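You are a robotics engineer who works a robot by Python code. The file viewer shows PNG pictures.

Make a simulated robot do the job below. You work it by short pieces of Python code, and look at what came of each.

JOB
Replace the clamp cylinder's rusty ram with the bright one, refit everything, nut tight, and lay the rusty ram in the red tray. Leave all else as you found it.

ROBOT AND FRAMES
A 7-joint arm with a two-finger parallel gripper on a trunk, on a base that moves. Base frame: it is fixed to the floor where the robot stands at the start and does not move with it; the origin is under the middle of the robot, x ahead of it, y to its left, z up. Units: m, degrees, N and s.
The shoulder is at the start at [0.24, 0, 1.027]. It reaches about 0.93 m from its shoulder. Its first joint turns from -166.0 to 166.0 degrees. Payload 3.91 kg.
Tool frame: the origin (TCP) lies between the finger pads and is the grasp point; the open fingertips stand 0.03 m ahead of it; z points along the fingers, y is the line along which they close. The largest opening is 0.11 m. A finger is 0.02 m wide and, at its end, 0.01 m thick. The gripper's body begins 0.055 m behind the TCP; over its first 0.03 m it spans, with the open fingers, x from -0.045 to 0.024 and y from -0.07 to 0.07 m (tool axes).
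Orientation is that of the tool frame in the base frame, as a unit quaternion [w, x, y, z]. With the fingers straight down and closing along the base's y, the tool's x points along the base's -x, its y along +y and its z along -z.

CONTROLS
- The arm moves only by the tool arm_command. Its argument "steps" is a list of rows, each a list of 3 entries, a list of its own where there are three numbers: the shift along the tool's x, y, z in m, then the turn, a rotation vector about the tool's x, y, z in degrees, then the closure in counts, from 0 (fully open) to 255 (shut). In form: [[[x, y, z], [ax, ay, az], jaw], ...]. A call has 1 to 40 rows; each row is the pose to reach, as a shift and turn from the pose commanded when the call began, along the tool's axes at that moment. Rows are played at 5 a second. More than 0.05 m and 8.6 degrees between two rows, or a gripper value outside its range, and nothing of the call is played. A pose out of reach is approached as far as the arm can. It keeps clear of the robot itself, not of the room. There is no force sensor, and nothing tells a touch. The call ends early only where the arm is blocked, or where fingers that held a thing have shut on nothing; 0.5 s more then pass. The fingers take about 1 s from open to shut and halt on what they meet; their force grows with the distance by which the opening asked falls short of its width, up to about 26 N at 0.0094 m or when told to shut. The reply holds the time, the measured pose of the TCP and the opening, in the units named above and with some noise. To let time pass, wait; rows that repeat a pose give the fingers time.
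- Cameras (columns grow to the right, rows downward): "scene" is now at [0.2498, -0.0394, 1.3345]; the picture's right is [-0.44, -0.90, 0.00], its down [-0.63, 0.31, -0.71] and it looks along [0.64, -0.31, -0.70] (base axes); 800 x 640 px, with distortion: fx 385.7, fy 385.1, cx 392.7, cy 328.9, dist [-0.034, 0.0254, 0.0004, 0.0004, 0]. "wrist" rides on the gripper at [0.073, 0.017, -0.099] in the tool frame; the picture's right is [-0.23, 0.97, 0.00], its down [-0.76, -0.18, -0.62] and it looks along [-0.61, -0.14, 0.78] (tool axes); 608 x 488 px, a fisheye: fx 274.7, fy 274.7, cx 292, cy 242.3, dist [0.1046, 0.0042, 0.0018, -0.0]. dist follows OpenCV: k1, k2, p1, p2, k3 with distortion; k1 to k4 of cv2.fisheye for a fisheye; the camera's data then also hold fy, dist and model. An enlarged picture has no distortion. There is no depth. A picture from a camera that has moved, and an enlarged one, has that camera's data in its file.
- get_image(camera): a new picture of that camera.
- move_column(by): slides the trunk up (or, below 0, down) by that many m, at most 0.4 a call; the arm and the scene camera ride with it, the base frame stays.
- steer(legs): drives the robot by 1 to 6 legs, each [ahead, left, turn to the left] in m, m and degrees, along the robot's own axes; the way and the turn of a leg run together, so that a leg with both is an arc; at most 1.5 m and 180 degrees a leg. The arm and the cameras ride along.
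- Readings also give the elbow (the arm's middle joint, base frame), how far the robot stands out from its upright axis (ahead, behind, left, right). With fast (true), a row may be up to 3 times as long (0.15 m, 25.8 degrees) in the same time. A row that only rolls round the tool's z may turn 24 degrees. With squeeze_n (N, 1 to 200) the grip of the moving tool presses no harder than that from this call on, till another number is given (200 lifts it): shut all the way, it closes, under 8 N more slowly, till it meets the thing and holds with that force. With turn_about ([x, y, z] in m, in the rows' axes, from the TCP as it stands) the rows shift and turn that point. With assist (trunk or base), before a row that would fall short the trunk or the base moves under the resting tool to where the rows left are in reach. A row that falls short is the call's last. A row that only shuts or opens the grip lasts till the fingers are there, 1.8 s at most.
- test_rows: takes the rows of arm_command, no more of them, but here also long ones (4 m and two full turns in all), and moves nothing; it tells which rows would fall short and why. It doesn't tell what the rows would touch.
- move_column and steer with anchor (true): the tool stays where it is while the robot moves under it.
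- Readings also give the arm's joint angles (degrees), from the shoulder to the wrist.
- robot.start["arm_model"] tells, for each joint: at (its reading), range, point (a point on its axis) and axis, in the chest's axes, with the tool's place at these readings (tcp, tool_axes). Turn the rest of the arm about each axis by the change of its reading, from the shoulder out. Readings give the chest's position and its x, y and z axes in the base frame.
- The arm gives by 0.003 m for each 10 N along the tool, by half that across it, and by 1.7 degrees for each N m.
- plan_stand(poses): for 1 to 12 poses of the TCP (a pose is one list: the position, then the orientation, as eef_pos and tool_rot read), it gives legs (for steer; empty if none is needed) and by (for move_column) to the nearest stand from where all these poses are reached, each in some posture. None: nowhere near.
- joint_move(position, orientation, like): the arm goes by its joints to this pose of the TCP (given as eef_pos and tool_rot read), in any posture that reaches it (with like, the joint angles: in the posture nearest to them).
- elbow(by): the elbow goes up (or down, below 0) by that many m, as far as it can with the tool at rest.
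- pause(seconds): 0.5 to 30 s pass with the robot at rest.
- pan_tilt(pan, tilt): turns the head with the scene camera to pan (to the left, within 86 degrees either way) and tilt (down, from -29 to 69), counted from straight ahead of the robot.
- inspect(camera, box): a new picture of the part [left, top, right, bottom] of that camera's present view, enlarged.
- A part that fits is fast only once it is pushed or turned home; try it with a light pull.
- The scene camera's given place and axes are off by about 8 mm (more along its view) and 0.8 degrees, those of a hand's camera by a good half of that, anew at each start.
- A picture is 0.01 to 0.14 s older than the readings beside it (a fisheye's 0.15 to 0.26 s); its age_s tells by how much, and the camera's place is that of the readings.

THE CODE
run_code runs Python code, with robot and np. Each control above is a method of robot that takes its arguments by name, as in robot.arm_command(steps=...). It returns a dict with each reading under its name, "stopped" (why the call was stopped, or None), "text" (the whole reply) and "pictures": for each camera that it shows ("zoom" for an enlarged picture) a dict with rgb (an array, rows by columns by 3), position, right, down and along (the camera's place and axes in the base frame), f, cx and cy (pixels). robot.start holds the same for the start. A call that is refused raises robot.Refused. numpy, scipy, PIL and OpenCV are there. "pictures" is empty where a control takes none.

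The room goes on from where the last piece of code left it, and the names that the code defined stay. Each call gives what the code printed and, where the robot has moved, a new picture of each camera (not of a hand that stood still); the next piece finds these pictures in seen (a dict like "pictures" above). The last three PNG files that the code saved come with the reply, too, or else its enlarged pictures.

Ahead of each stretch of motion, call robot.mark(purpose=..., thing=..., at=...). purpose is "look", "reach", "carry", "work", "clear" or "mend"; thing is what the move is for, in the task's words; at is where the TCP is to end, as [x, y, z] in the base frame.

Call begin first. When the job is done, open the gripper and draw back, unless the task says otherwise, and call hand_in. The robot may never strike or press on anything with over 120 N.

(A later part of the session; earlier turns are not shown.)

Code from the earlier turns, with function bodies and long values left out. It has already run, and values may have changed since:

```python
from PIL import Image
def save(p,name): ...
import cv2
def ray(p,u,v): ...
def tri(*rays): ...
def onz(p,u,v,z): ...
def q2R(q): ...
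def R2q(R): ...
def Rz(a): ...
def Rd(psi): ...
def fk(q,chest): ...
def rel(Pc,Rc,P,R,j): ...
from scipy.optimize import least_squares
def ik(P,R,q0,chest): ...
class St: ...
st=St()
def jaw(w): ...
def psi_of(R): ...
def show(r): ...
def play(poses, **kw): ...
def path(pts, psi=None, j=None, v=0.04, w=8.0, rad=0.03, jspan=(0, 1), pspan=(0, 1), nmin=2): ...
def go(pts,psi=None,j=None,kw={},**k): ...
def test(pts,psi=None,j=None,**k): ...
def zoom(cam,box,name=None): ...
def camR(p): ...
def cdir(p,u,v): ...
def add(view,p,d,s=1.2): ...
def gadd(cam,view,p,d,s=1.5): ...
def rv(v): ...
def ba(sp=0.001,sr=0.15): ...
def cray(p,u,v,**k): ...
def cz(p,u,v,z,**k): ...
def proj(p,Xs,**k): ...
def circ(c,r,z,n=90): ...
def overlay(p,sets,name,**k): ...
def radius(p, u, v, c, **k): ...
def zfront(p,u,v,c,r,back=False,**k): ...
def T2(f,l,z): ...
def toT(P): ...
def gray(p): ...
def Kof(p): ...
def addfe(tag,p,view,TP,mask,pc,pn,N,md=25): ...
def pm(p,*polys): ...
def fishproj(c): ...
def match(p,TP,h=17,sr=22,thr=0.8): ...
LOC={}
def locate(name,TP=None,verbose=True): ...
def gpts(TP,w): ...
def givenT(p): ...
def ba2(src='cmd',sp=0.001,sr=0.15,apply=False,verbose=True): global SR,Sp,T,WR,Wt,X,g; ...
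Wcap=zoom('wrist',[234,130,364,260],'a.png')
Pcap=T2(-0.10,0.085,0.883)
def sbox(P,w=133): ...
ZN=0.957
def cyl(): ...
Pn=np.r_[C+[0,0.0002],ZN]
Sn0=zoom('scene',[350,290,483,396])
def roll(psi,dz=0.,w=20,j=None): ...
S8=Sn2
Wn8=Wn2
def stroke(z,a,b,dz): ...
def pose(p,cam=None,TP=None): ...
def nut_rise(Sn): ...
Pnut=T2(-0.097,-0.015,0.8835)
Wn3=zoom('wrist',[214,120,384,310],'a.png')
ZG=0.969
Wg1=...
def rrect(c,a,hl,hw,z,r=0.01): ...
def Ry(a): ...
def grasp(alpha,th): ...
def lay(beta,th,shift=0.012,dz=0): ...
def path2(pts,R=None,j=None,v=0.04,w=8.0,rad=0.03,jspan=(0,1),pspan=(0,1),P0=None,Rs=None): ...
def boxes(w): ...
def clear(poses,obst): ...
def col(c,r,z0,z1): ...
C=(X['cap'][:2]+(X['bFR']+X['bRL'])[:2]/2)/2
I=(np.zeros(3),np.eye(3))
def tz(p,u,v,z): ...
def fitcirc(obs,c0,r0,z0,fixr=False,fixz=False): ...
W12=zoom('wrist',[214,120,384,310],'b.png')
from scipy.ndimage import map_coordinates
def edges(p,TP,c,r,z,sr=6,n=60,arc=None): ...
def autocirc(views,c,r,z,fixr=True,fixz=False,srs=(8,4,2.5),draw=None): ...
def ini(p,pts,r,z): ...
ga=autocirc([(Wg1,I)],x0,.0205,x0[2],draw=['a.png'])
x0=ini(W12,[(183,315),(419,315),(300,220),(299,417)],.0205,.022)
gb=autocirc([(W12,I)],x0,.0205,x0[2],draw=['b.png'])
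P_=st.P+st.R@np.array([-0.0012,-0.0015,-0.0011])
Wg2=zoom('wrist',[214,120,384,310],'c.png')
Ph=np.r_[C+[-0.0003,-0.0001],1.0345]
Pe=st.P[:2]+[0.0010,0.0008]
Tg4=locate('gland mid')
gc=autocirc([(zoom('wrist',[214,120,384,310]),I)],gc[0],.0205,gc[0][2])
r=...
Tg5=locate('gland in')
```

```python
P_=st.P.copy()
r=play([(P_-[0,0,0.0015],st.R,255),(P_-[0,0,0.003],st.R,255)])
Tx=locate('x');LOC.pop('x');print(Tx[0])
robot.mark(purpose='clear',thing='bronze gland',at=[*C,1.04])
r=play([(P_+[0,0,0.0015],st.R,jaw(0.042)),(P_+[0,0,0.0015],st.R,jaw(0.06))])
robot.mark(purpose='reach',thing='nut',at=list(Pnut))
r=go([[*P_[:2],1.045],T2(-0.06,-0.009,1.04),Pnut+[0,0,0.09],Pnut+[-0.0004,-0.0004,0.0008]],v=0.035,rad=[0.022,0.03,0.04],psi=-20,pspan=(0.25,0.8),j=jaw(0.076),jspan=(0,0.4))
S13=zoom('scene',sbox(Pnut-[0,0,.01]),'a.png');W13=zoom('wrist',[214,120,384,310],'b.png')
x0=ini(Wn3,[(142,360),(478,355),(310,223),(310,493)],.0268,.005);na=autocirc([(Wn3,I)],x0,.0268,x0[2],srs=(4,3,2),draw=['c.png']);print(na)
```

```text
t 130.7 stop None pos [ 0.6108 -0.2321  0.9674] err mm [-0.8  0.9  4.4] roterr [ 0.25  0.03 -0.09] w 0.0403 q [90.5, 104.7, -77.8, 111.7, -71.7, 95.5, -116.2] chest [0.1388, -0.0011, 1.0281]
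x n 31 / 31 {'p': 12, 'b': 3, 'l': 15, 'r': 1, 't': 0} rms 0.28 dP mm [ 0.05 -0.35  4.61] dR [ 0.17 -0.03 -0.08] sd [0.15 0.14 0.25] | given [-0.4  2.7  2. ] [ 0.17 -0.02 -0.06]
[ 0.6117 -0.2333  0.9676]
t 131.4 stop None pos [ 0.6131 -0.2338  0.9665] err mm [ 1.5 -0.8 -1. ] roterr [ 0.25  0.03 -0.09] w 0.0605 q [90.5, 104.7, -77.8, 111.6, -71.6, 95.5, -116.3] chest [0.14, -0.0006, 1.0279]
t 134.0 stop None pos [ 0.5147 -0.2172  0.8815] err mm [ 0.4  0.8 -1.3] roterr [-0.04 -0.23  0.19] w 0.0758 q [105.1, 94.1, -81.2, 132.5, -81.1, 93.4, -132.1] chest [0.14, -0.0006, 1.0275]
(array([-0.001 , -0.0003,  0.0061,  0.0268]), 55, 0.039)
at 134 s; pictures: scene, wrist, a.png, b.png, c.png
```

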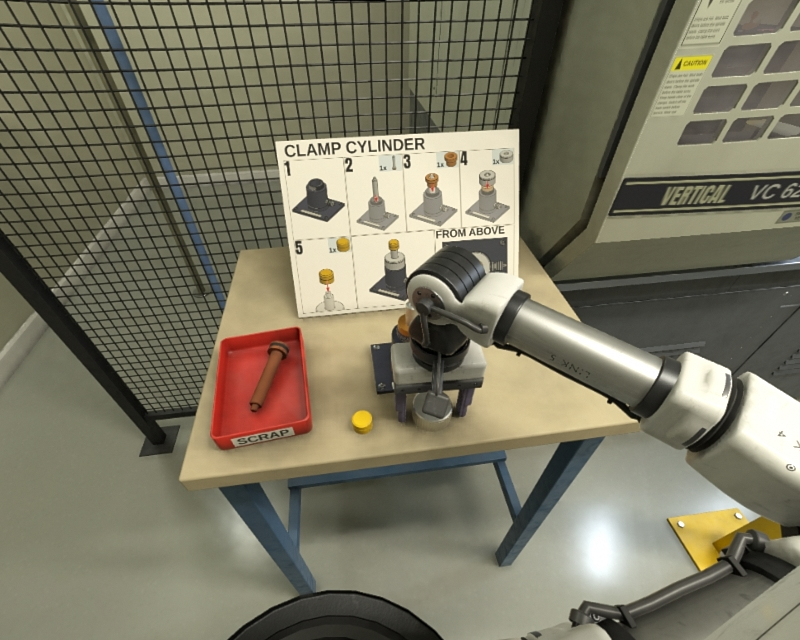

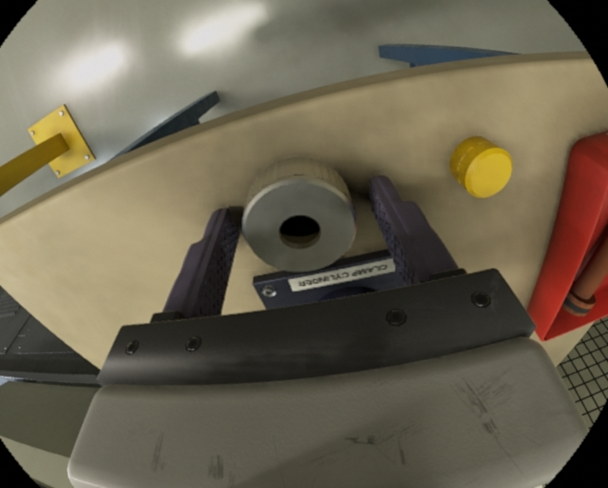

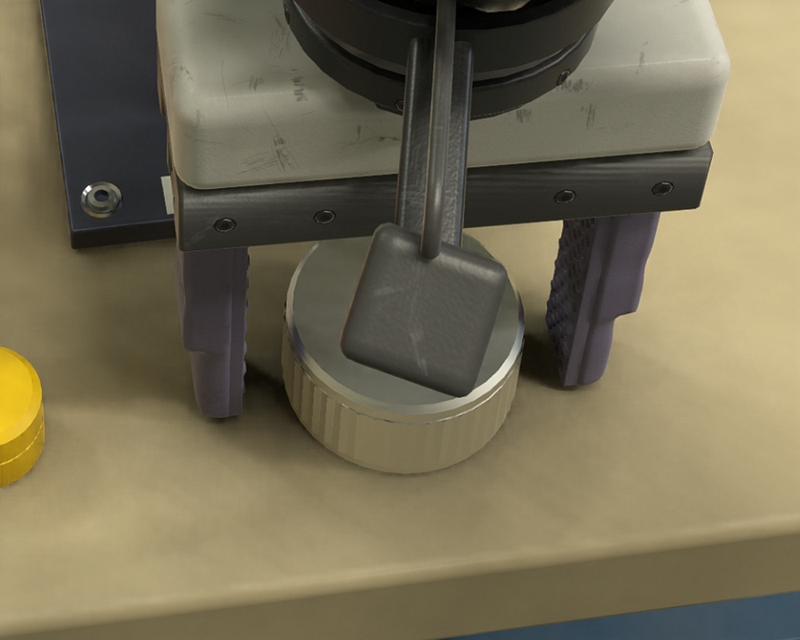

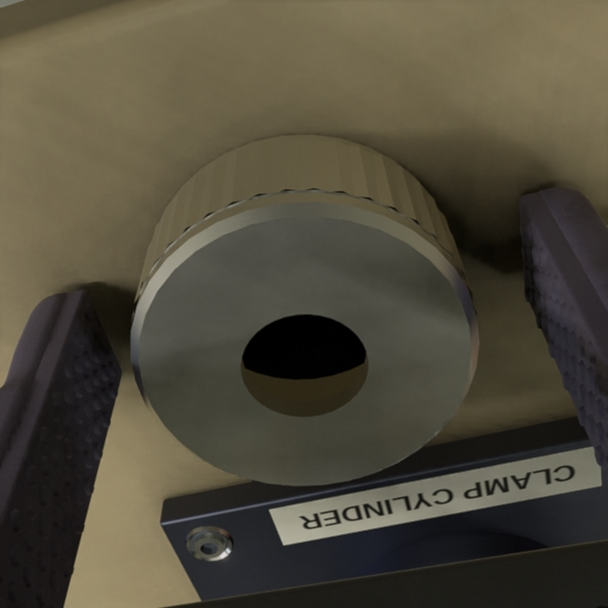

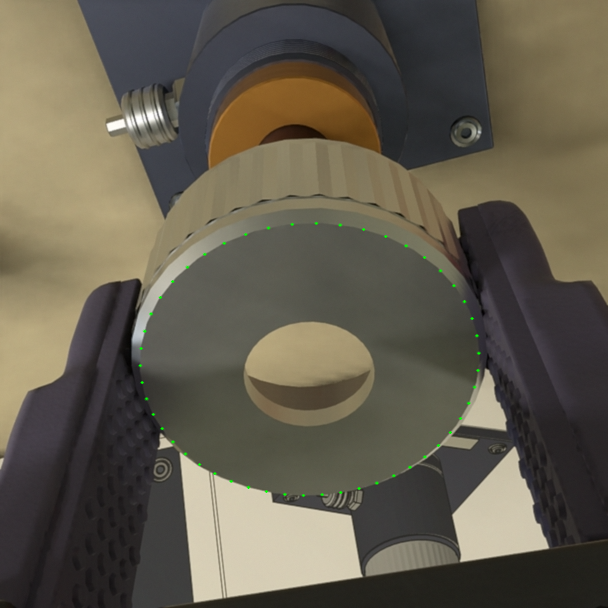

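```python
x0=ini(W13,[(139,355),(471,350),(305,216),(305,484)],.0268,.005);nb=autocirc([(W13,I)],x0,.0268,x0[2],srs=(4,3,2));print(nb)
dd=np.clip(nb[0][:2]-na[0][:2],-.002,.002)
P_=st.P+st.R@np.r_[dd,0]
r=play([(P_,st.R,jaw(0.066)),(P_,st.R,255)])
Wn5=zoom('wrist',[214,120,384,310],'c.png');nc=autocirc([(Wn5,I)],na[0],.0268,nb[0][2],srs=(6,3,2));print(nc)
robot.mark(purpose='carry',thing='nut',at=[*C,0.964])
Ph=np.r_[Pn[:2],0.9965]
if 0.054<r['width']<0.058:
    r=go([P_+[0,0,0.10],T2(-0.062,-0.009,1.045),[*Ph[:2],1.045],Ph],v=0.03,rad=[0.04,0.03,0.02],psi=0,pspan=(0.25,0.85))
    Sn6=zoom('scene',[350,262,483,368],'a.png');Wn6=zoom('wrist',[214,120,384,310],'b.png');Tn6=locate('nut hover')
    nc=autocirc([(Wn6,I)],nc[0],.0268,nc[0][2],srs=(4,3,2));print(nc)
    n8=autocirc([(Wn8,I)],na[0],.0268,na[0][2]-.001,srs=(6,3,2));T8=LOC['W8']['T'];print(n8)
    print('nut now',Tn6[0]+Tn6[1]@nc[0][:3],'on thread (rise 2.6)',T8[0]+T8[1]@n8[0][:3])
```

```text
(array([-0.0012, -0.001 ,  0.0088,  0.0268]), 51, 0.039)
t 135.6 stop None pos [ 0.5144 -0.2184  0.8846] err mm [0.1 0.3 1.8] roterr [ 0.07 -0.25  0.08] w 0.0556 q [105.2, 94.1, -81.1, 132.4, -81.0, 93.5, -132.3] chest [0.14, -0.0006, 1.0275]
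(array([-0.0003, -0.0002,  0.0078,  0.0268]), 54, 0.042)
t 138.3 stop None pos [ 0.6135 -0.2335  0.9953] err mm [ 1.9 -0.4 -1.2] roterr [ 0.11  0.11 -0.11] w 0.0556 q [89.5, 104.6, -73.6, 109.6, -70.4, 100.0, -156.0] chest [0.1402, -0.0007, 1.0275]
nut hover n 24 / 25 {'p': 12, 'b': 1, 'l': 3, 'r': 4, 't': 4} rms 0.26 dP mm [1.29 0.67 3.44] dR [0.05 0.13 0.02] sd [0.23 0.14 0.3 ] | given [ 1.1  2.3 -3.5] [0.05 0.2  0.07]
(array([-0.0004, -0.0003,  0.0081,  0.0268]), 58, 0.049)
(array([-0.0015, -0.0003,  0.0056,  0.0268]), 51, 0.034)
nut now [ 0.6133 -0.2327  0.9919] on thread (rise 2.6) [ 0.6123 -0.2335  0.9535]
at 138 s; pictures: scene, wrist, c.png, a.png, b.png
```

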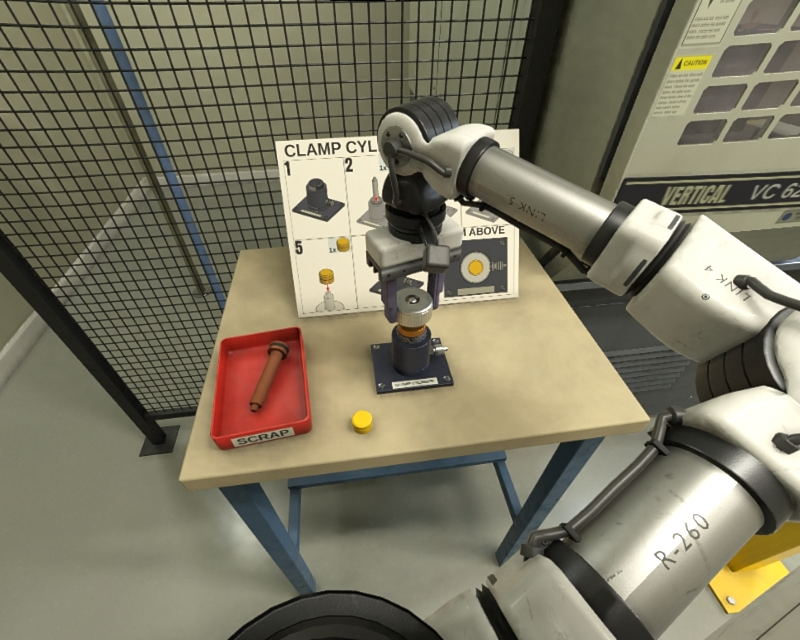

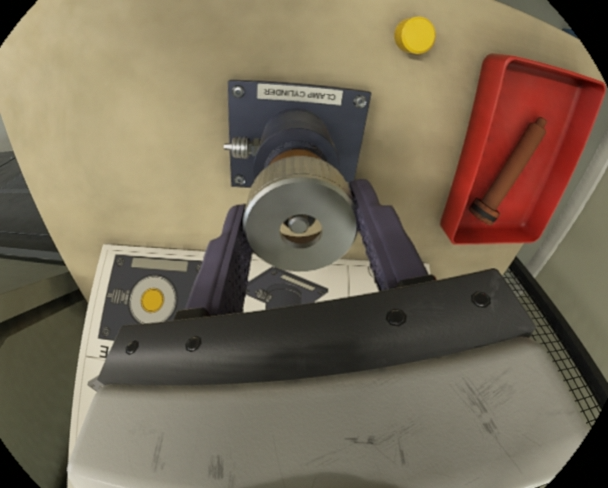

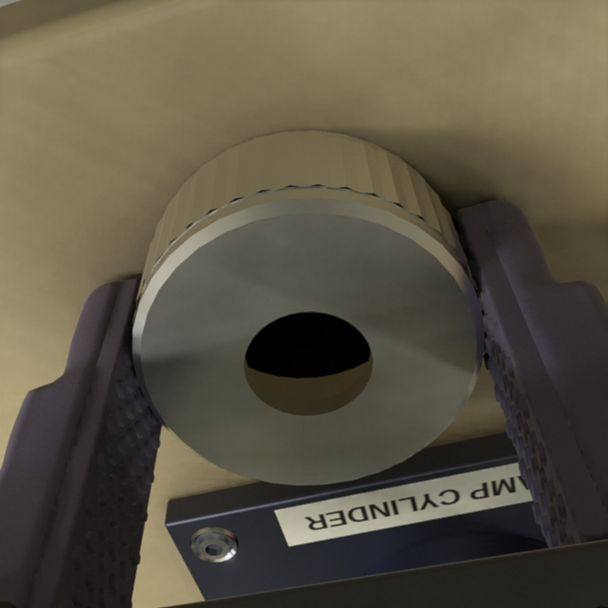

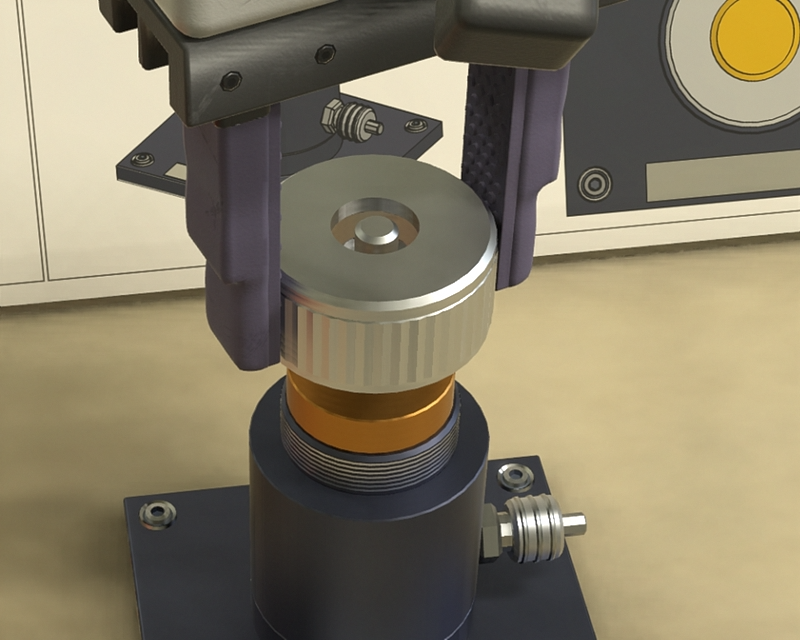

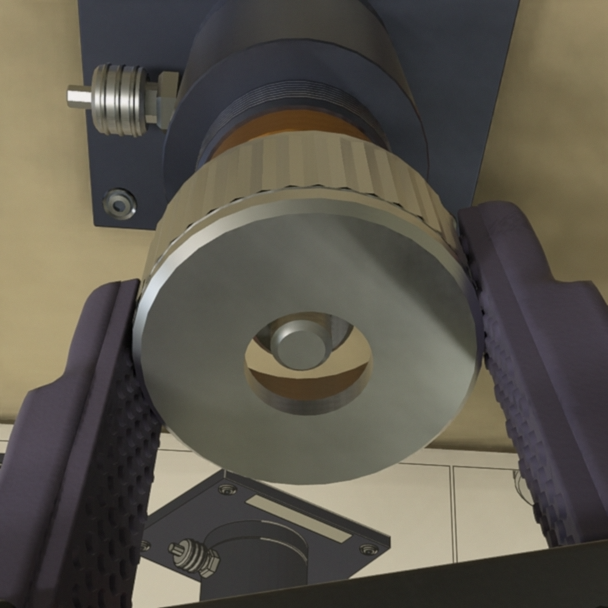

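```python
LOC.pop('nut hover')
Pe=st.P[:2]+[-0.0007,-0.0004]
r=go([[*Pe,0.994],[*Pe,0.9635]],v=0.006,rad=0.001)
Wn2=zoom('wrist',[214,120,384,310],'a.png');Sn2=zoom('scene',[350,290,483,396],'b.png')
Tx=locate('x');LOC.pop('x');nc=autocirc([(Wn2,I)],nc[0],.0268,nc[0][2],srs=(4,3,2));print(nc,Tx[0]+Tx[1]@nc[0][:3])
```

```text
t 140.2 stop None pos [ 0.6107 -0.2333  0.9651] err mm [-0.2  0.2  1.6] roterr [ 0.23  0.   -0.11] w 0.0556 q [90.0, 102.1, -76.4, 111.9, -73.4, 97.7, -155.5] chest [0.14, -0.0004, 1.0276]
x n 21 / 21 {'p': 12, 'b': 1, 'l': 1, 'r': 4, 't': 3} rms 0.28 dP mm [0.95 0.14 1.39] dR [ 0.21 -0.02 -0.04] sd [0.16 0.11 0.26] | given [ 0.2  1.3 -0.5] [ 0.22  0.09 -0.04]
(array([-0.0003, -0.0002,  0.0079,  0.0268]), 49, 0.039) [ 0.6122 -0.2336  0.957 ]
at 140 s; pictures: scene, wrist, a.png, b.png
```

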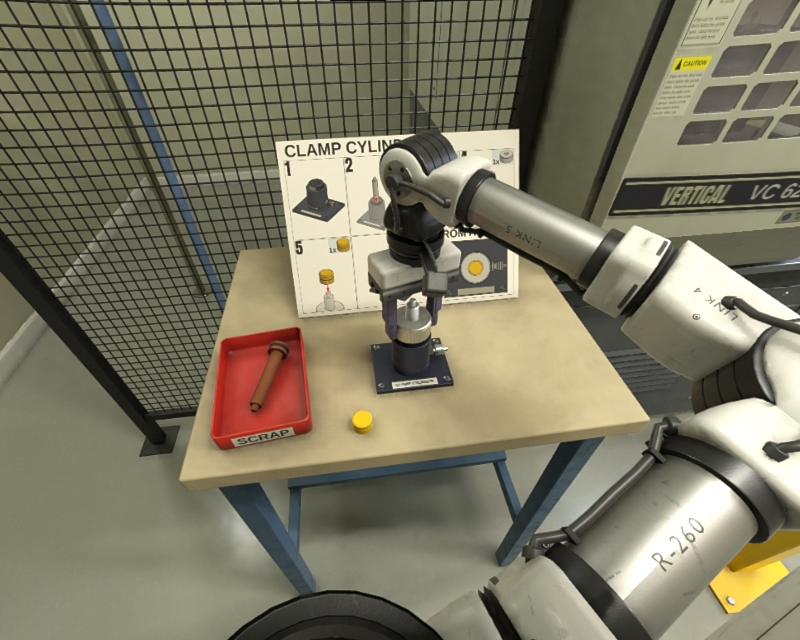

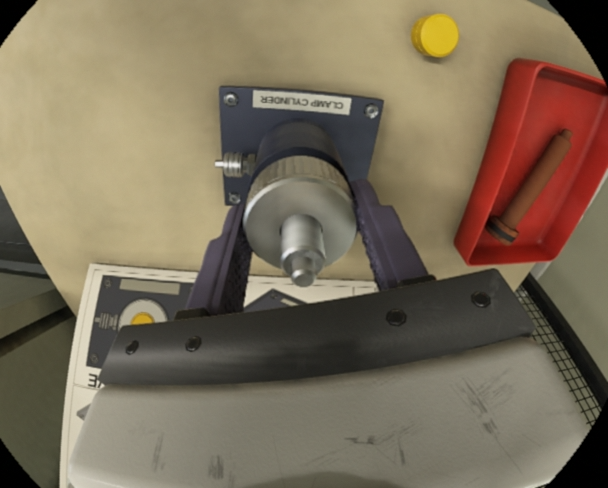

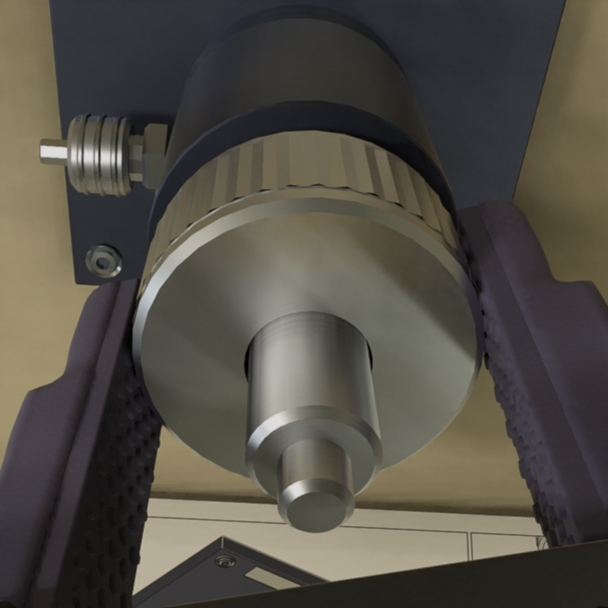

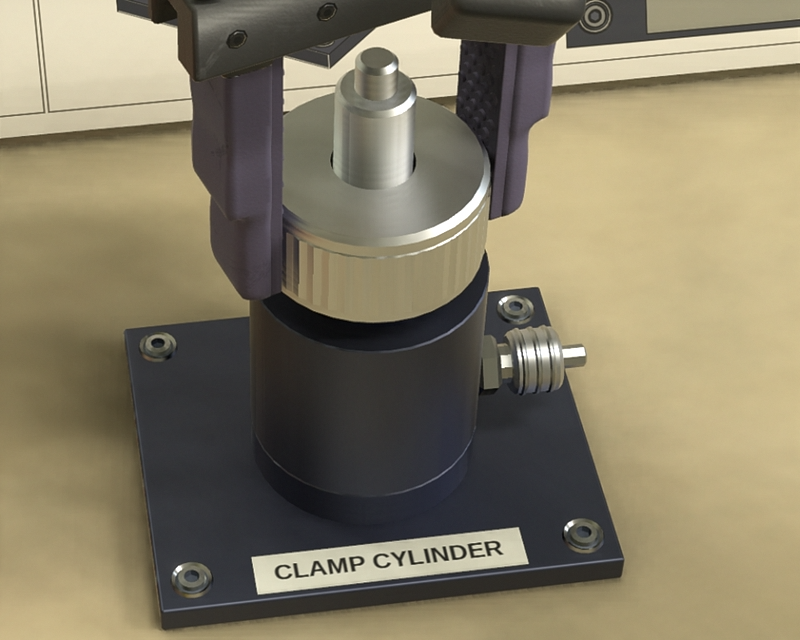

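```python
def nut_edge(Sn):
    G=cv2.GaussianBlur(gray(Sn),(0,0),1)[305:348,345:400].mean(1);dG=np.diff(G);k=dG.argmin()
    k=k+(dG[k-1]-dG[k+1])/(2*(dG[k-1]-2*dG[k]+dG[k+1]))
    M=cv2.matchTemplate(gray(Sn)[525:600,252:528],gray(Sn0)[535:590,260:520],cv2.TM_CCOEFF_NORMED);_,mx,_,(a,c)=cv2.minMaxLoc(M)
    c=c+(M[c-1,a]-M[c+1,a])/(2*(M[c-1,a]-2*mx+M[c+1,a]))
    return float(k-c)
e0=nut_edge(Sn0);print(e0-nut_edge(S8),e0-nut_edge(Sn2))
kpx=(e0-nut_edge(Sn2))/6.05
def rise(Sn): return round((e0-nut_edge(Sn))/kpx,2)
robot.mark(purpose='work',thing='nut',at=[*C,ZN])
r=go([[*(Pe+[0.0003,0.0002]),0.9615]],psi=-200,w=16);tot=200
Wn2=zoom('wrist',[214,120,384,310],'a.png');Sn2=zoom('scene',[350,290,483,396],'b.png');print('rise',rise(Sn2))
```

```text
7.3358028954826295 17.229635185096413
t 143.5 stop None pos [ 0.6091 -0.2317  0.9629] err mm [-2.1  1.6  1.4] roterr [-0.23  0.04 -0.04] w 0.0556 q [91.7, 110.0, -81.4, 112.2, -68.4, 90.3, 42.1] chest [0.1393, -0.0006, 1.0268]
rise 5.31
at 144 s; pictures: scene, wrist, a.png, b.png
```

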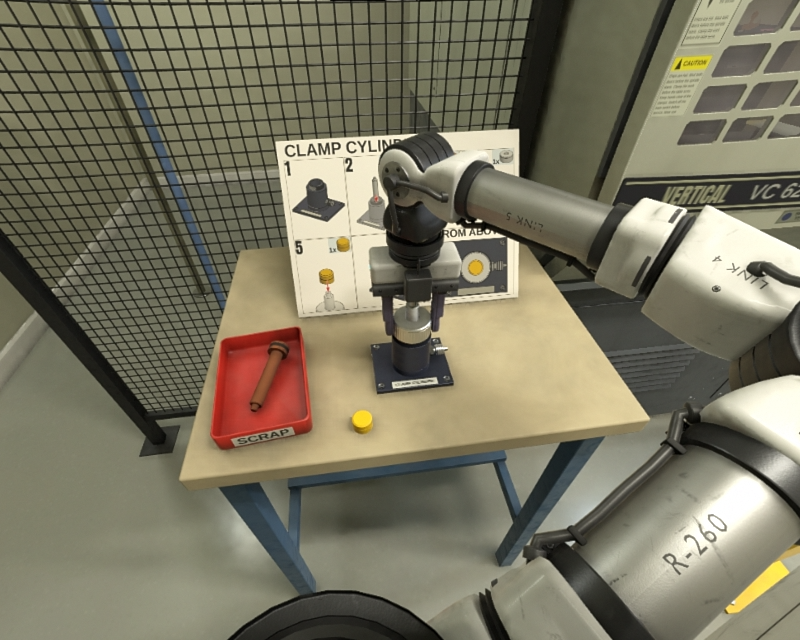

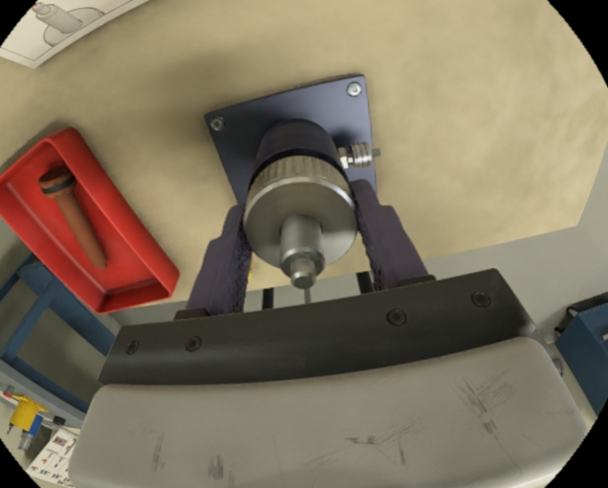

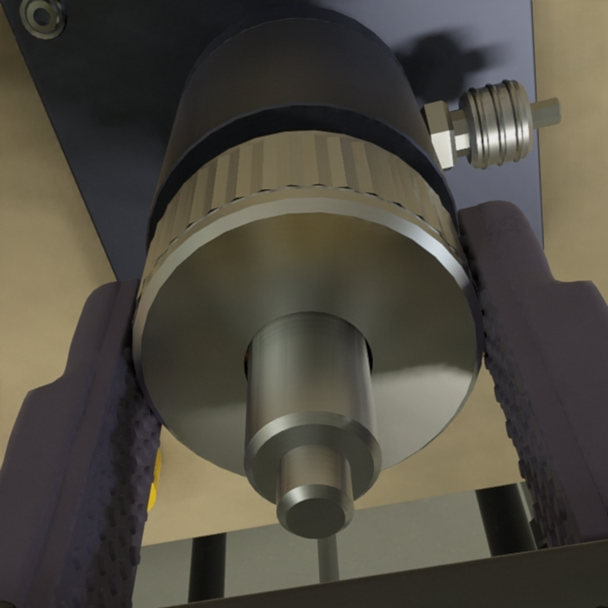

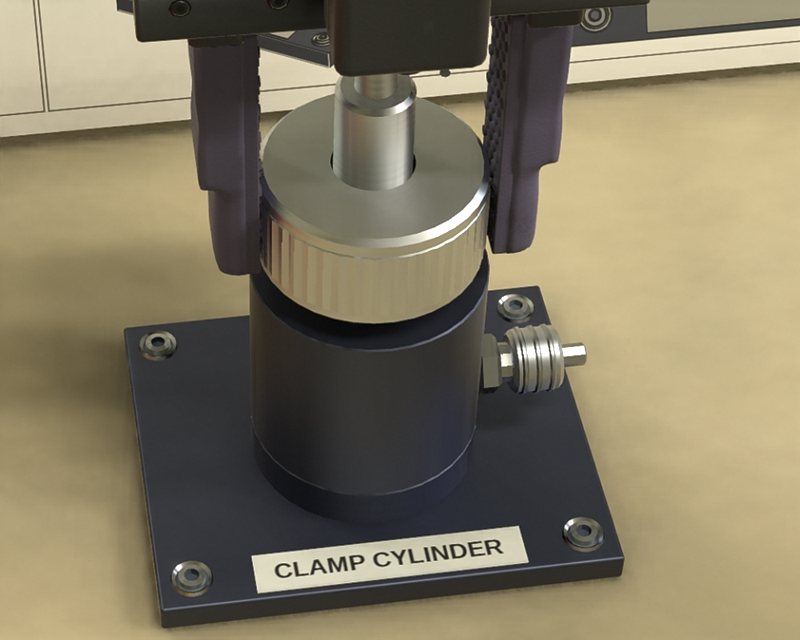

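```python
def stroke_in(ri,a,b,w=18):
    z=0.9572+ri/1000
    play([(np.r_[Pn[:2],z],st.R,jaw(0.058)),(np.r_[Pn[:2],z],st.R,jaw(0.07))])
    go([np.r_[Pn[:2],z+1e-9]],psi=a,w=22)
    play([(st.P,st.R,255)])
    return roll(b,-0.0015*abs(b-a)/360-0.0005,w=w)
ri=rise(Sn2)
while ri>0.95:
    r=stroke_in(ri,0,-200);tot+=200
    Wn2=zoom('wrist',[214,120,384,310],'a.png');Sn2=zoom('scene',[350,290,483,396],'b.png');r2=rise(Sn2);print('rise',r2,tot)
    ok=abs(ri-r2-0.83)<0.3 and not r['stopped'];ri=r2
    if not ok: break
```

```text
t 144.4 stop None pos [ 0.6111 -0.2335  0.9613] err mm [-0.5 -0.4 -1.2] roterr [-0.23  0.04 -0.04] w 0.0694 q [91.6, 109.9, -81.6, 112.2, -68.6, 90.1, 42.2] chest [0.1396, -0.0009, 1.0267]
t 147.2 stop None pos [ 0.6115 -0.2332  0.9615] err mm [-0.1 -0.1 -1. ] roterr [ 0.    0.   -0.11] w 0.0694 q [89.1, 98.4, -74.4, 112.2, -76.0, 101.0, -154.4] chest [0.1397, -0.0009, 1.0273]
t 148.5 stop None pos [ 0.6114 -0.2332  0.9613] err mm [-0.2 -0.1 -1.2] roterr [ 0.    0.   -0.11] w 0.0556 q [89.1, 98.5, -74.4, 112.2, -76.0, 101.0, -154.4] chest [0.1397, -0.0009, 1.0273]
t 151.7 stop None pos [ 0.6111 -0.2322  0.9615] err mm [-0.5  0.9  0.3] roterr [0.   0.   0.19] w 0.0556 q [91.5, 108.3, -80.9, 112.5, -69.6, 91.1, 42.5] chest [0.1388, -0.0001, 1.0281]
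rise 4.2 400
t 152.4 stop None pos [ 0.6116 -0.2332  0.9606] err mm [ 0.  -0.1 -0.8] roterr [0.   0.   0.19] w 0.0699 q [91.4, 108.4, -80.9, 112.3, -69.7, 91.1, 42.4] chest [0.1388, -0.0001, 1.0281]
t 155.2 stop None pos [ 0.6106 -0.233   0.9614] err mm [-1.   0.1 -0. ] roterr [0.11 0.   0.34] w 0.0699 q [89.1, 97.9, -74.1, 112.4, -76.3, 101.4, -154.6] chest [0.1407, 0.0001, 1.028]
t 156.5 stop None pos [ 0.6107 -0.2335  0.9613] err mm [-0.9 -0.4 -0.1] roterr [ 0.11 -0.11  0.  ] w 0.0555 q [89.1, 97.9, -74.1, 112.3, -76.4, 101.4, -154.3] chest [0.1408, 0.0001, 1.0279]
t 159.6 stop None pos [ 0.6106 -0.2333  0.9607] err mm [-1.  -0.2  0.6] roterr [-0.09  0.13 -0.04] w 0.0555 q [91.8, 110.8, -82.4, 112.3, -68.0, 88.9, 41.8] chest [0.1405, 0.0003, 1.0278]
rise 3.51 600
t 160.4 stop None pos [ 0.6103 -0.2334  0.9594] err mm [-1.3 -0.3 -1.3] roterr [-0.09  0.13 -0.15] w 0.0694 q [91.8, 110.8, -82.5, 112.3, -68.0, 88.9, 41.9] chest [0.1408, 0.0001, 1.0277]
t 163.2 stop None pos [ 0.6114 -0.2331  0.9603] err mm [-0.2  0.  -0.4] roterr [-0.11  0.    0.23] w 0.0694 q [89.6, 99.9, -75.5, 112.4, -75.2, 99.4, -154.9] chest [0.1408, 0.0001, 1.0278]
t 164.8 stop None pos [ 0.6113 -0.2334  0.9603] err mm [-0.3 -0.3 -0.4] roterr [-0.11  0.    0.23] w 0.0552 q [89.6, 99.9, -75.5, 112.4, -75.2, 99.4, -155.0] chest [0.1408, 0.0001, 1.0278]
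t 168.0 stop None pos [ 0.6096 -0.233   0.9597] err mm [-2.   0.1  0.3] roterr [ 0.09 -0.13  0.08] w 0.0552 q [91.7, 109.5, -81.8, 112.4, -68.8, 89.8, 42.0] chest [0.1405, 0.0002, 1.028]
rise 2.66 800
t 168.7 stop None pos [ 0.6103 -0.2341  0.9609] err mm [-1.3 -1.   1. ] roterr [ 0.09 -0.13 -0.04] w 0.0692 q [91.7, 109.6, -81.6, 112.3, -68.7, 89.9, 42.1] chest [0.1408, 0.0001, 1.028]
t 171.5 stop None pos [ 0.6124 -0.2326  0.9613] err mm [0.8 0.5 1.4] roterr [0. 0. 0.] w 0.0692 q [89.3, 98.8, -75.0, 112.3, -75.9, 100.3, -154.5] chest [0.1403, 0.0004, 1.0282]
t 172.6 stop None pos [ 0.6109 -0.2342  0.9608] err mm [-0.7 -1.1  0.9] roterr [0.11 0.   0.23] w 0.0559 q [89.4, 98.8, -74.9, 112.4, -75.9, 100.3, -154.6] chest [0.1403, 0.0004, 1.0282]
t 175.9 stop None pos [ 0.6117 -0.2318  0.96  ] err mm [0.1 1.3 1.5] roterr [-0.11  0.02  0.08] w 0.0559 q [91.5, 108.9, -81.3, 112.4, -69.3, 90.6, 42.4] chest [0.14, 0.0009, 1.0268]
rise 1.94 1000
t 176.6 stop None pos [ 0.6114 -0.2347  0.9585] err mm [-0.2 -1.6 -0.6] roterr [-0.11  0.02 -0.15] w 0.0698 q [91.4, 108.8, -81.4, 112.3, -69.4, 90.5, 42.6] chest [0.1403, 0.0008, 1.0267]
t 179.3 stop None pos [ 0.6116 -0.2352  0.9585] err mm [ 0.  -2.1 -0.6] roterr [0.23 0.   0.  ] w 0.0698 q [89.3, 98.3, -74.9, 112.3, -76.1, 100.4, -154.6] chest [0.1402, 0.0005, 1.0281]
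t 180.6 stop None pos [ 0.6113 -0.2346  0.9585] err mm [-0.3 -1.5 -0.6] roterr [0.34 0.   0.  ] w 0.0555 q [89.3, 98.3, -74.9, 112.4, -76.1, 100.4, -154.5] chest [0.1401, 0.0005, 1.0281]
t 183.8 stop None pos [ 0.6101 -0.233   0.958 ] err mm [-1.5  0.1  0.2] roterr [-0.21  0.15 -0.15] w 0.0555 q [91.4, 108.0, -80.9, 112.6, -70.1, 91.3, 43.0] chest [0.1388, -0.0003, 1.0263]
rise 1.09 1200
t 184.5 stop None pos [ 0.612  -0.2322  0.9591] err mm [0.4 0.9 0.8] roterr [-0.09  0.13  0.08] w 0.0695 q [91.2, 107.9, -80.9, 112.5, -70.2, 91.4, 42.8] chest [0.1391, -0.0003, 1.0264]
t 187.4 stop None pos [ 0.611  -0.2335  0.9583] err mm [-0.6 -0.4  0. ] roterr [-0.11  0.11  0.23] w 0.0695 q [89.1, 97.7, -74.5, 112.5, -76.7, 101.2, -154.5] chest [0.1405, -0.0006, 1.0284]
t 188.6 stop None pos [ 0.6113 -0.2331  0.9585] err mm [-0.3  0.   0.2] roterr [-0.11  0.11  0.23] w 0.0554 q [89.1, 97.8, -74.5, 112.4, -76.6, 101.2, -154.4] chest [0.1405, -0.0006, 1.0284]
t 191.9 stop None pos [ 0.6099 -0.2332  0.9576] err mm [-1.7 -0.1  0.6] roterr [-0.02 -0.11 -0.04] w 0.0554 q [91.8, 110.3, -82.5, 112.6, -68.5, 88.8, 42.0] chest [0.1402, -0.0004, 1.0282]
rise 0.17 1400
at 192 s; pictures: scene, wrist, a.png, b.png
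```

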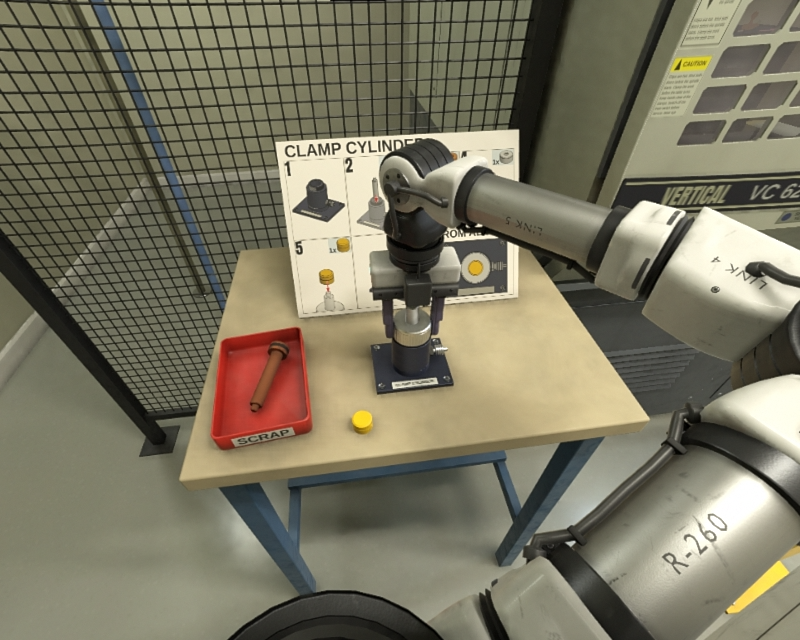

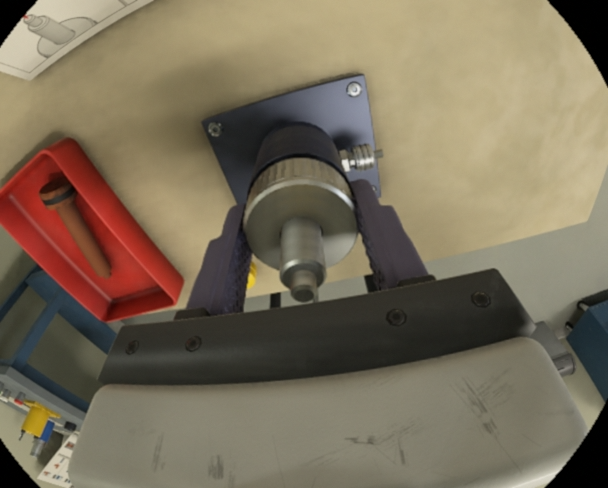

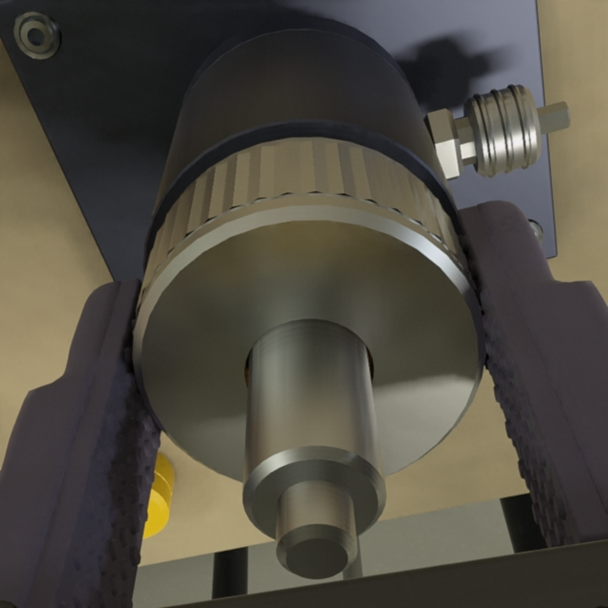

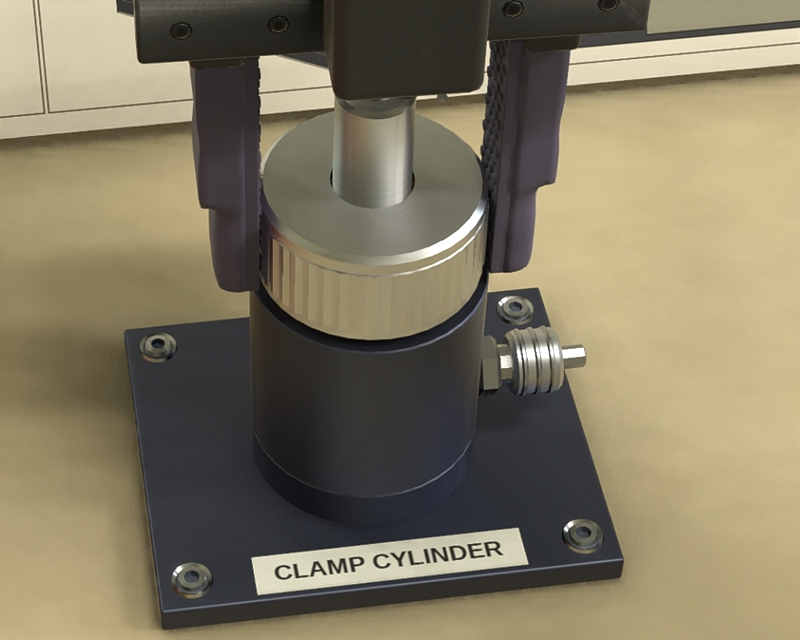

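```python
z=0.9573
play([(np.r_[Pn[:2],z],st.R,jaw(0.058)),(np.r_[Pn[:2],z],st.R,jaw(0.07))])
go([np.r_[Pn[:2],z+1e-9]],psi=-20,w=22)
play([(st.P,st.R,255)])
Wt0_=zoom('wrist',[249,135,351,237],'c.png')
r=roll(-80,-0.0004,w=8)
Wt1_=zoom('wrist',[249,135,351,237],'a.png');Sn2=zoom('scene',[350,290,483,396],'b.png');print('rise',rise(Sn2))
```

```text
t 192.6 stop None pos [ 0.6122 -0.2327  0.9581] err mm [0.6 0.4 0.8] roterr [ 0.    0.   -0.28] w 0.0695 q [91.7, 110.3, -82.6, 112.5, -68.5, 88.8, 42.1] chest [0.1405, -0.0006, 1.0282]
t 195.2 stop None pos [ 0.6126 -0.2329  0.9559] err mm [ 1.   0.2 -1.4] roterr [0.02 0.11 0.3 ] w 0.0695 q [90.0, 101.5, -77.1, 112.5, -74.4, 97.3, -135.5] chest [0.1407, -0.0007, 1.0283]
t 196.4 stop None pos [ 0.6123 -0.2332  0.9562] err mm [ 0.7 -0.1 -1.1] roterr [-0.23  0.04 -0.04] w 0.0552 q [90.0, 101.5, -77.1, 112.5, -74.5, 97.3, -135.2] chest [0.1405, -0.0006, 1.0284]
t 198.7 stop None pos [ 0.6102 -0.2337  0.9558] err mm [-1.4 -0.6 -1.1] roterr [0.   0.   1.45] w 0.0557 q [91.5, 108.1, -81.1, 112.6, -69.9, 90.9, -78.7] chest [0.139, -0.0012, 1.0272]
rise 0.04
at 199 s; pictures: scene, wrist, c.png, a.png, b.png
```

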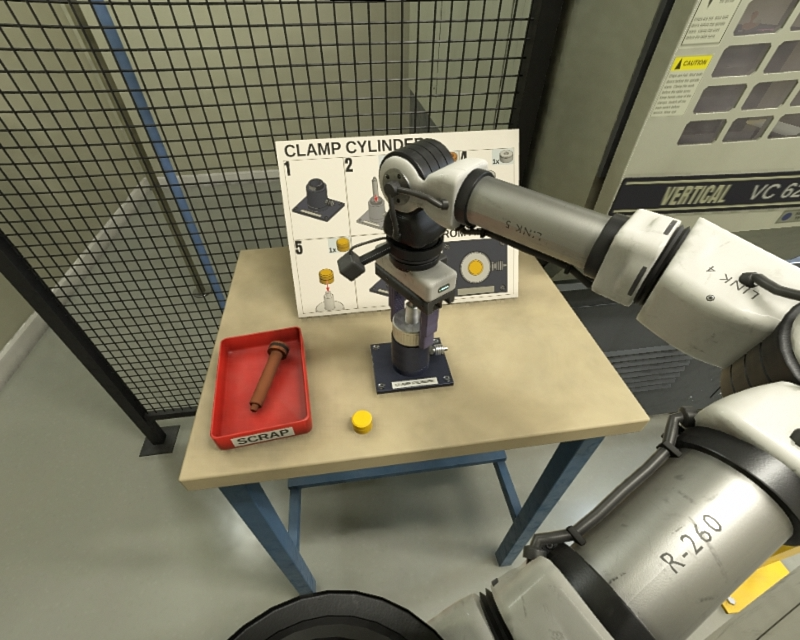

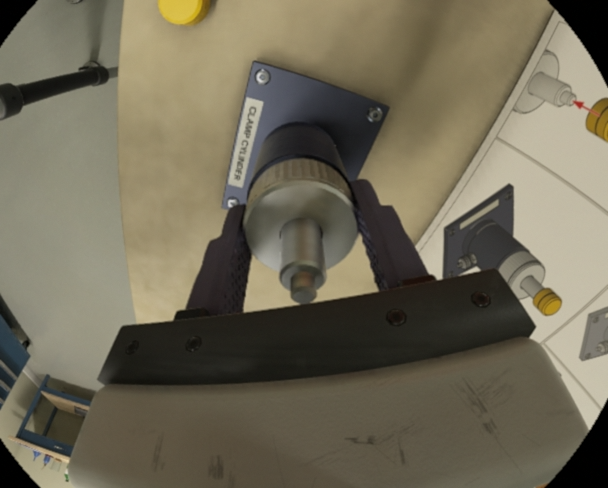

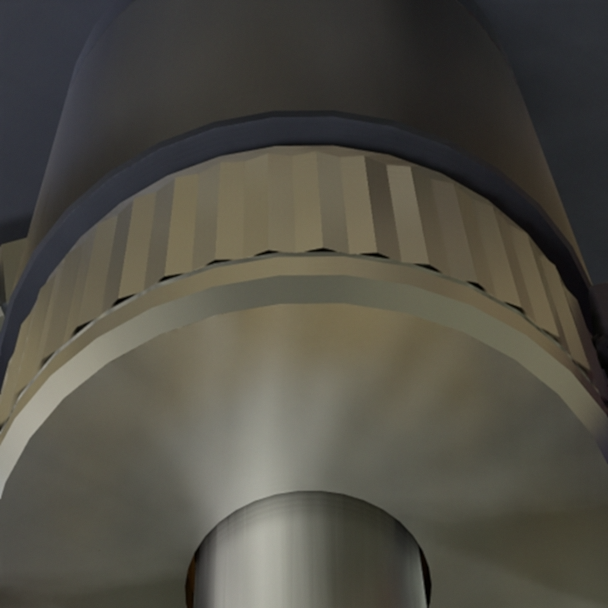

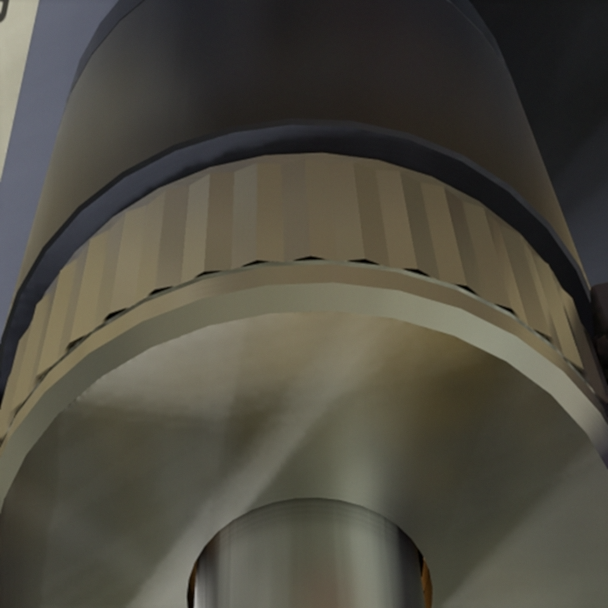

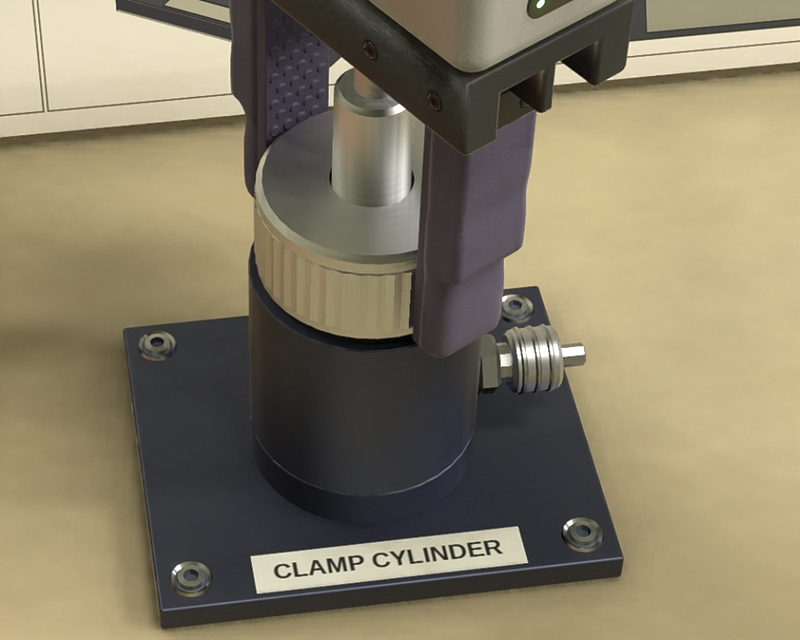

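```python
Sa=Sn2
r=roll(-95,0,w=4)
Wt2_=zoom('wrist',[249,135,351,237],'a.png');Sn2=zoom('scene',[350,290,483,396]);print('rise',rise(Sn2))
Image.fromarray(np.vstack([Sa['rgb'][225:360,245:445],Sn2['rgb'][225:360,245:445]])).resize((800,1080),Image.BICUBIC).save('b.png')
```

```text
t 200.3 stop None pos [ 0.6104 -0.234   0.9559] err mm [-1.2 -0.9 -1. ] roterr [0.   0.   1.19] w 0.0557 q [91.7, 109.9, -82.3, 112.6, -68.7, 89.2, -64.1] chest [0.139, -0.0013, 1.0272]
rise -0.06
at 200 s; pictures: scene, wrist, a.png, b.png
```

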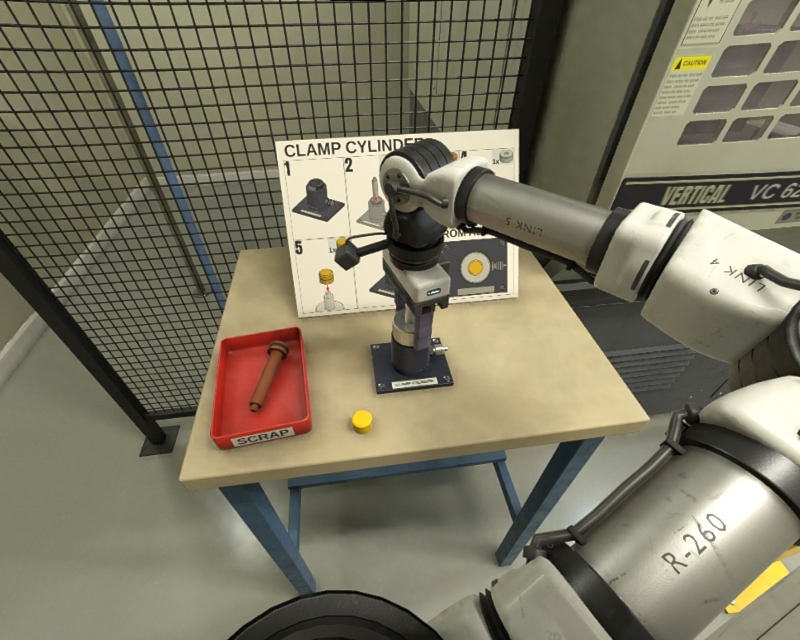

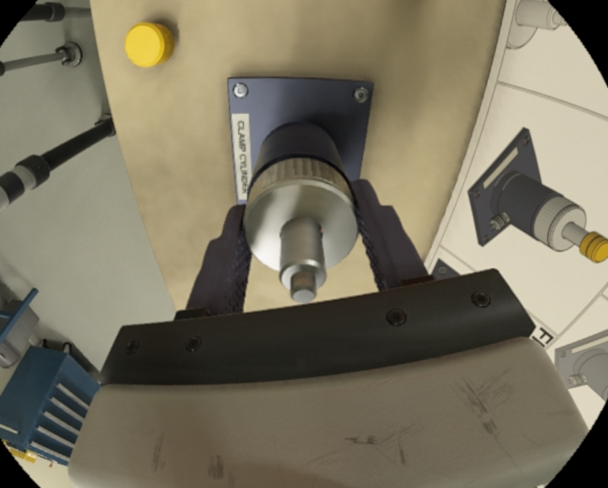

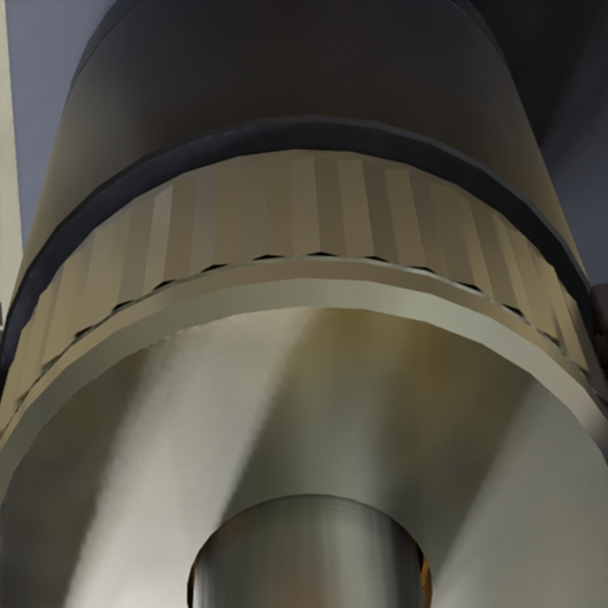

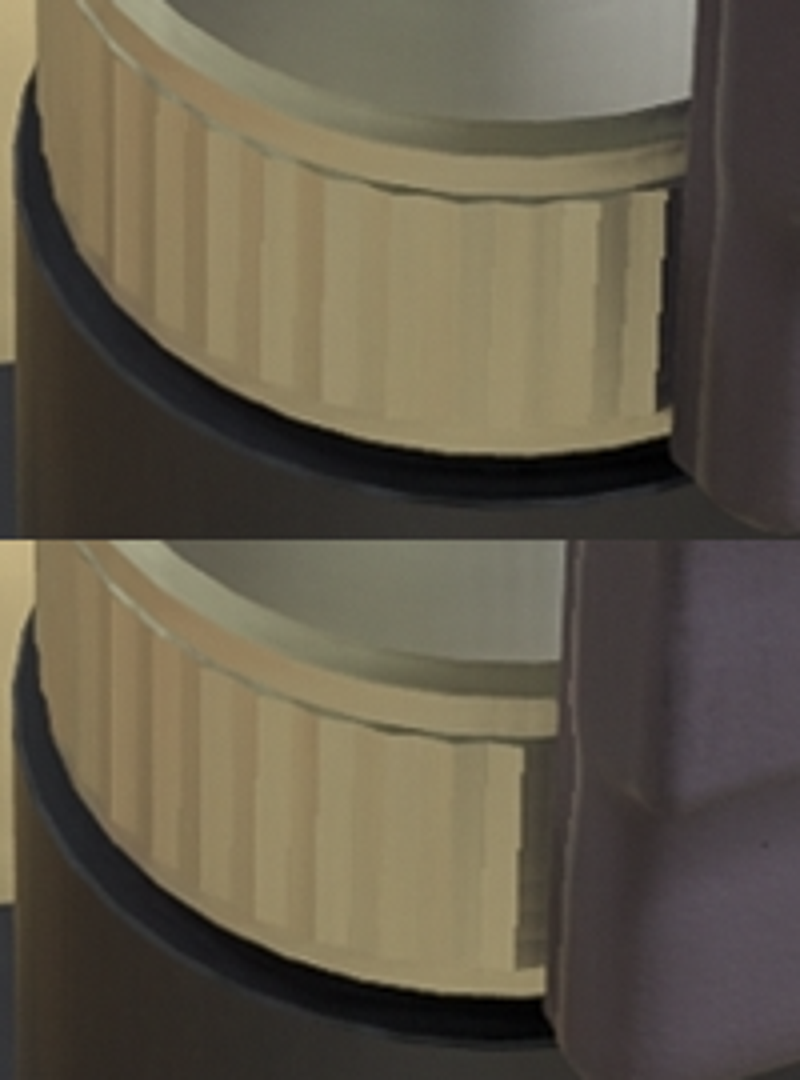

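```python
robot.mark(purpose='clear',thing='nut',at=[*C,1.04])
play([(st.P,st.R,jaw(0.074))])
robot.mark(purpose='reach',thing='yellow cap of the ram',at=list(Pcap))
r=go([[*Pn[:2],1.047],T2(-0.06,0.05,1.04),Pcap+[0,0,0.08],Pcap+[0,0,0.0003]],v=0.035,rad=[0.022,0.04,0.04],psi=-45,pspan=(0.12,0.75),j=jaw(0.048),jspan=(0.3,0.6))
S14=zoom('scene',sbox(Pcap-[0,0,.01]),'a.png');W14=zoom('wrist',[234,130,364,260],'b.png')
x0=ini(Wcap,[(201,432),(416,428),(307,345),(306,521)],.0122,.014);ca=autocirc([(Wcap,I)],x0,.0122,x0[2],srs=(4,3,2),draw=['c.png']);print(ca)
```

```text
t 200.8 stop None pos [ 0.6126 -0.2334  0.9567] err mm [ 1.  -0.3 -0.2] roterr [0.   0.   0.46] w 0.0745 q [91.6, 109.9, -82.4, 112.4, -68.7, 89.1, -63.5] chest [0.1392, -0.0012, 1.0272]
t 203.9 stop None pos [ 0.5441 -0.1221  0.8836] err mm [0.7 0.8 0.3] roterr [ 0.    0.   -0.18] w 0.0479 q [91.0, 97.0, -81.5, 136.5, -79.1, 90.7, -88.7] chest [0.1391, -0.0012, 1.0277]
(array([ 0.0006, -0.0002,  0.0151,  0.0122]), 57, 0.027)
at 204 s; pictures: scene, wrist, a.png, b.png, c.png
```

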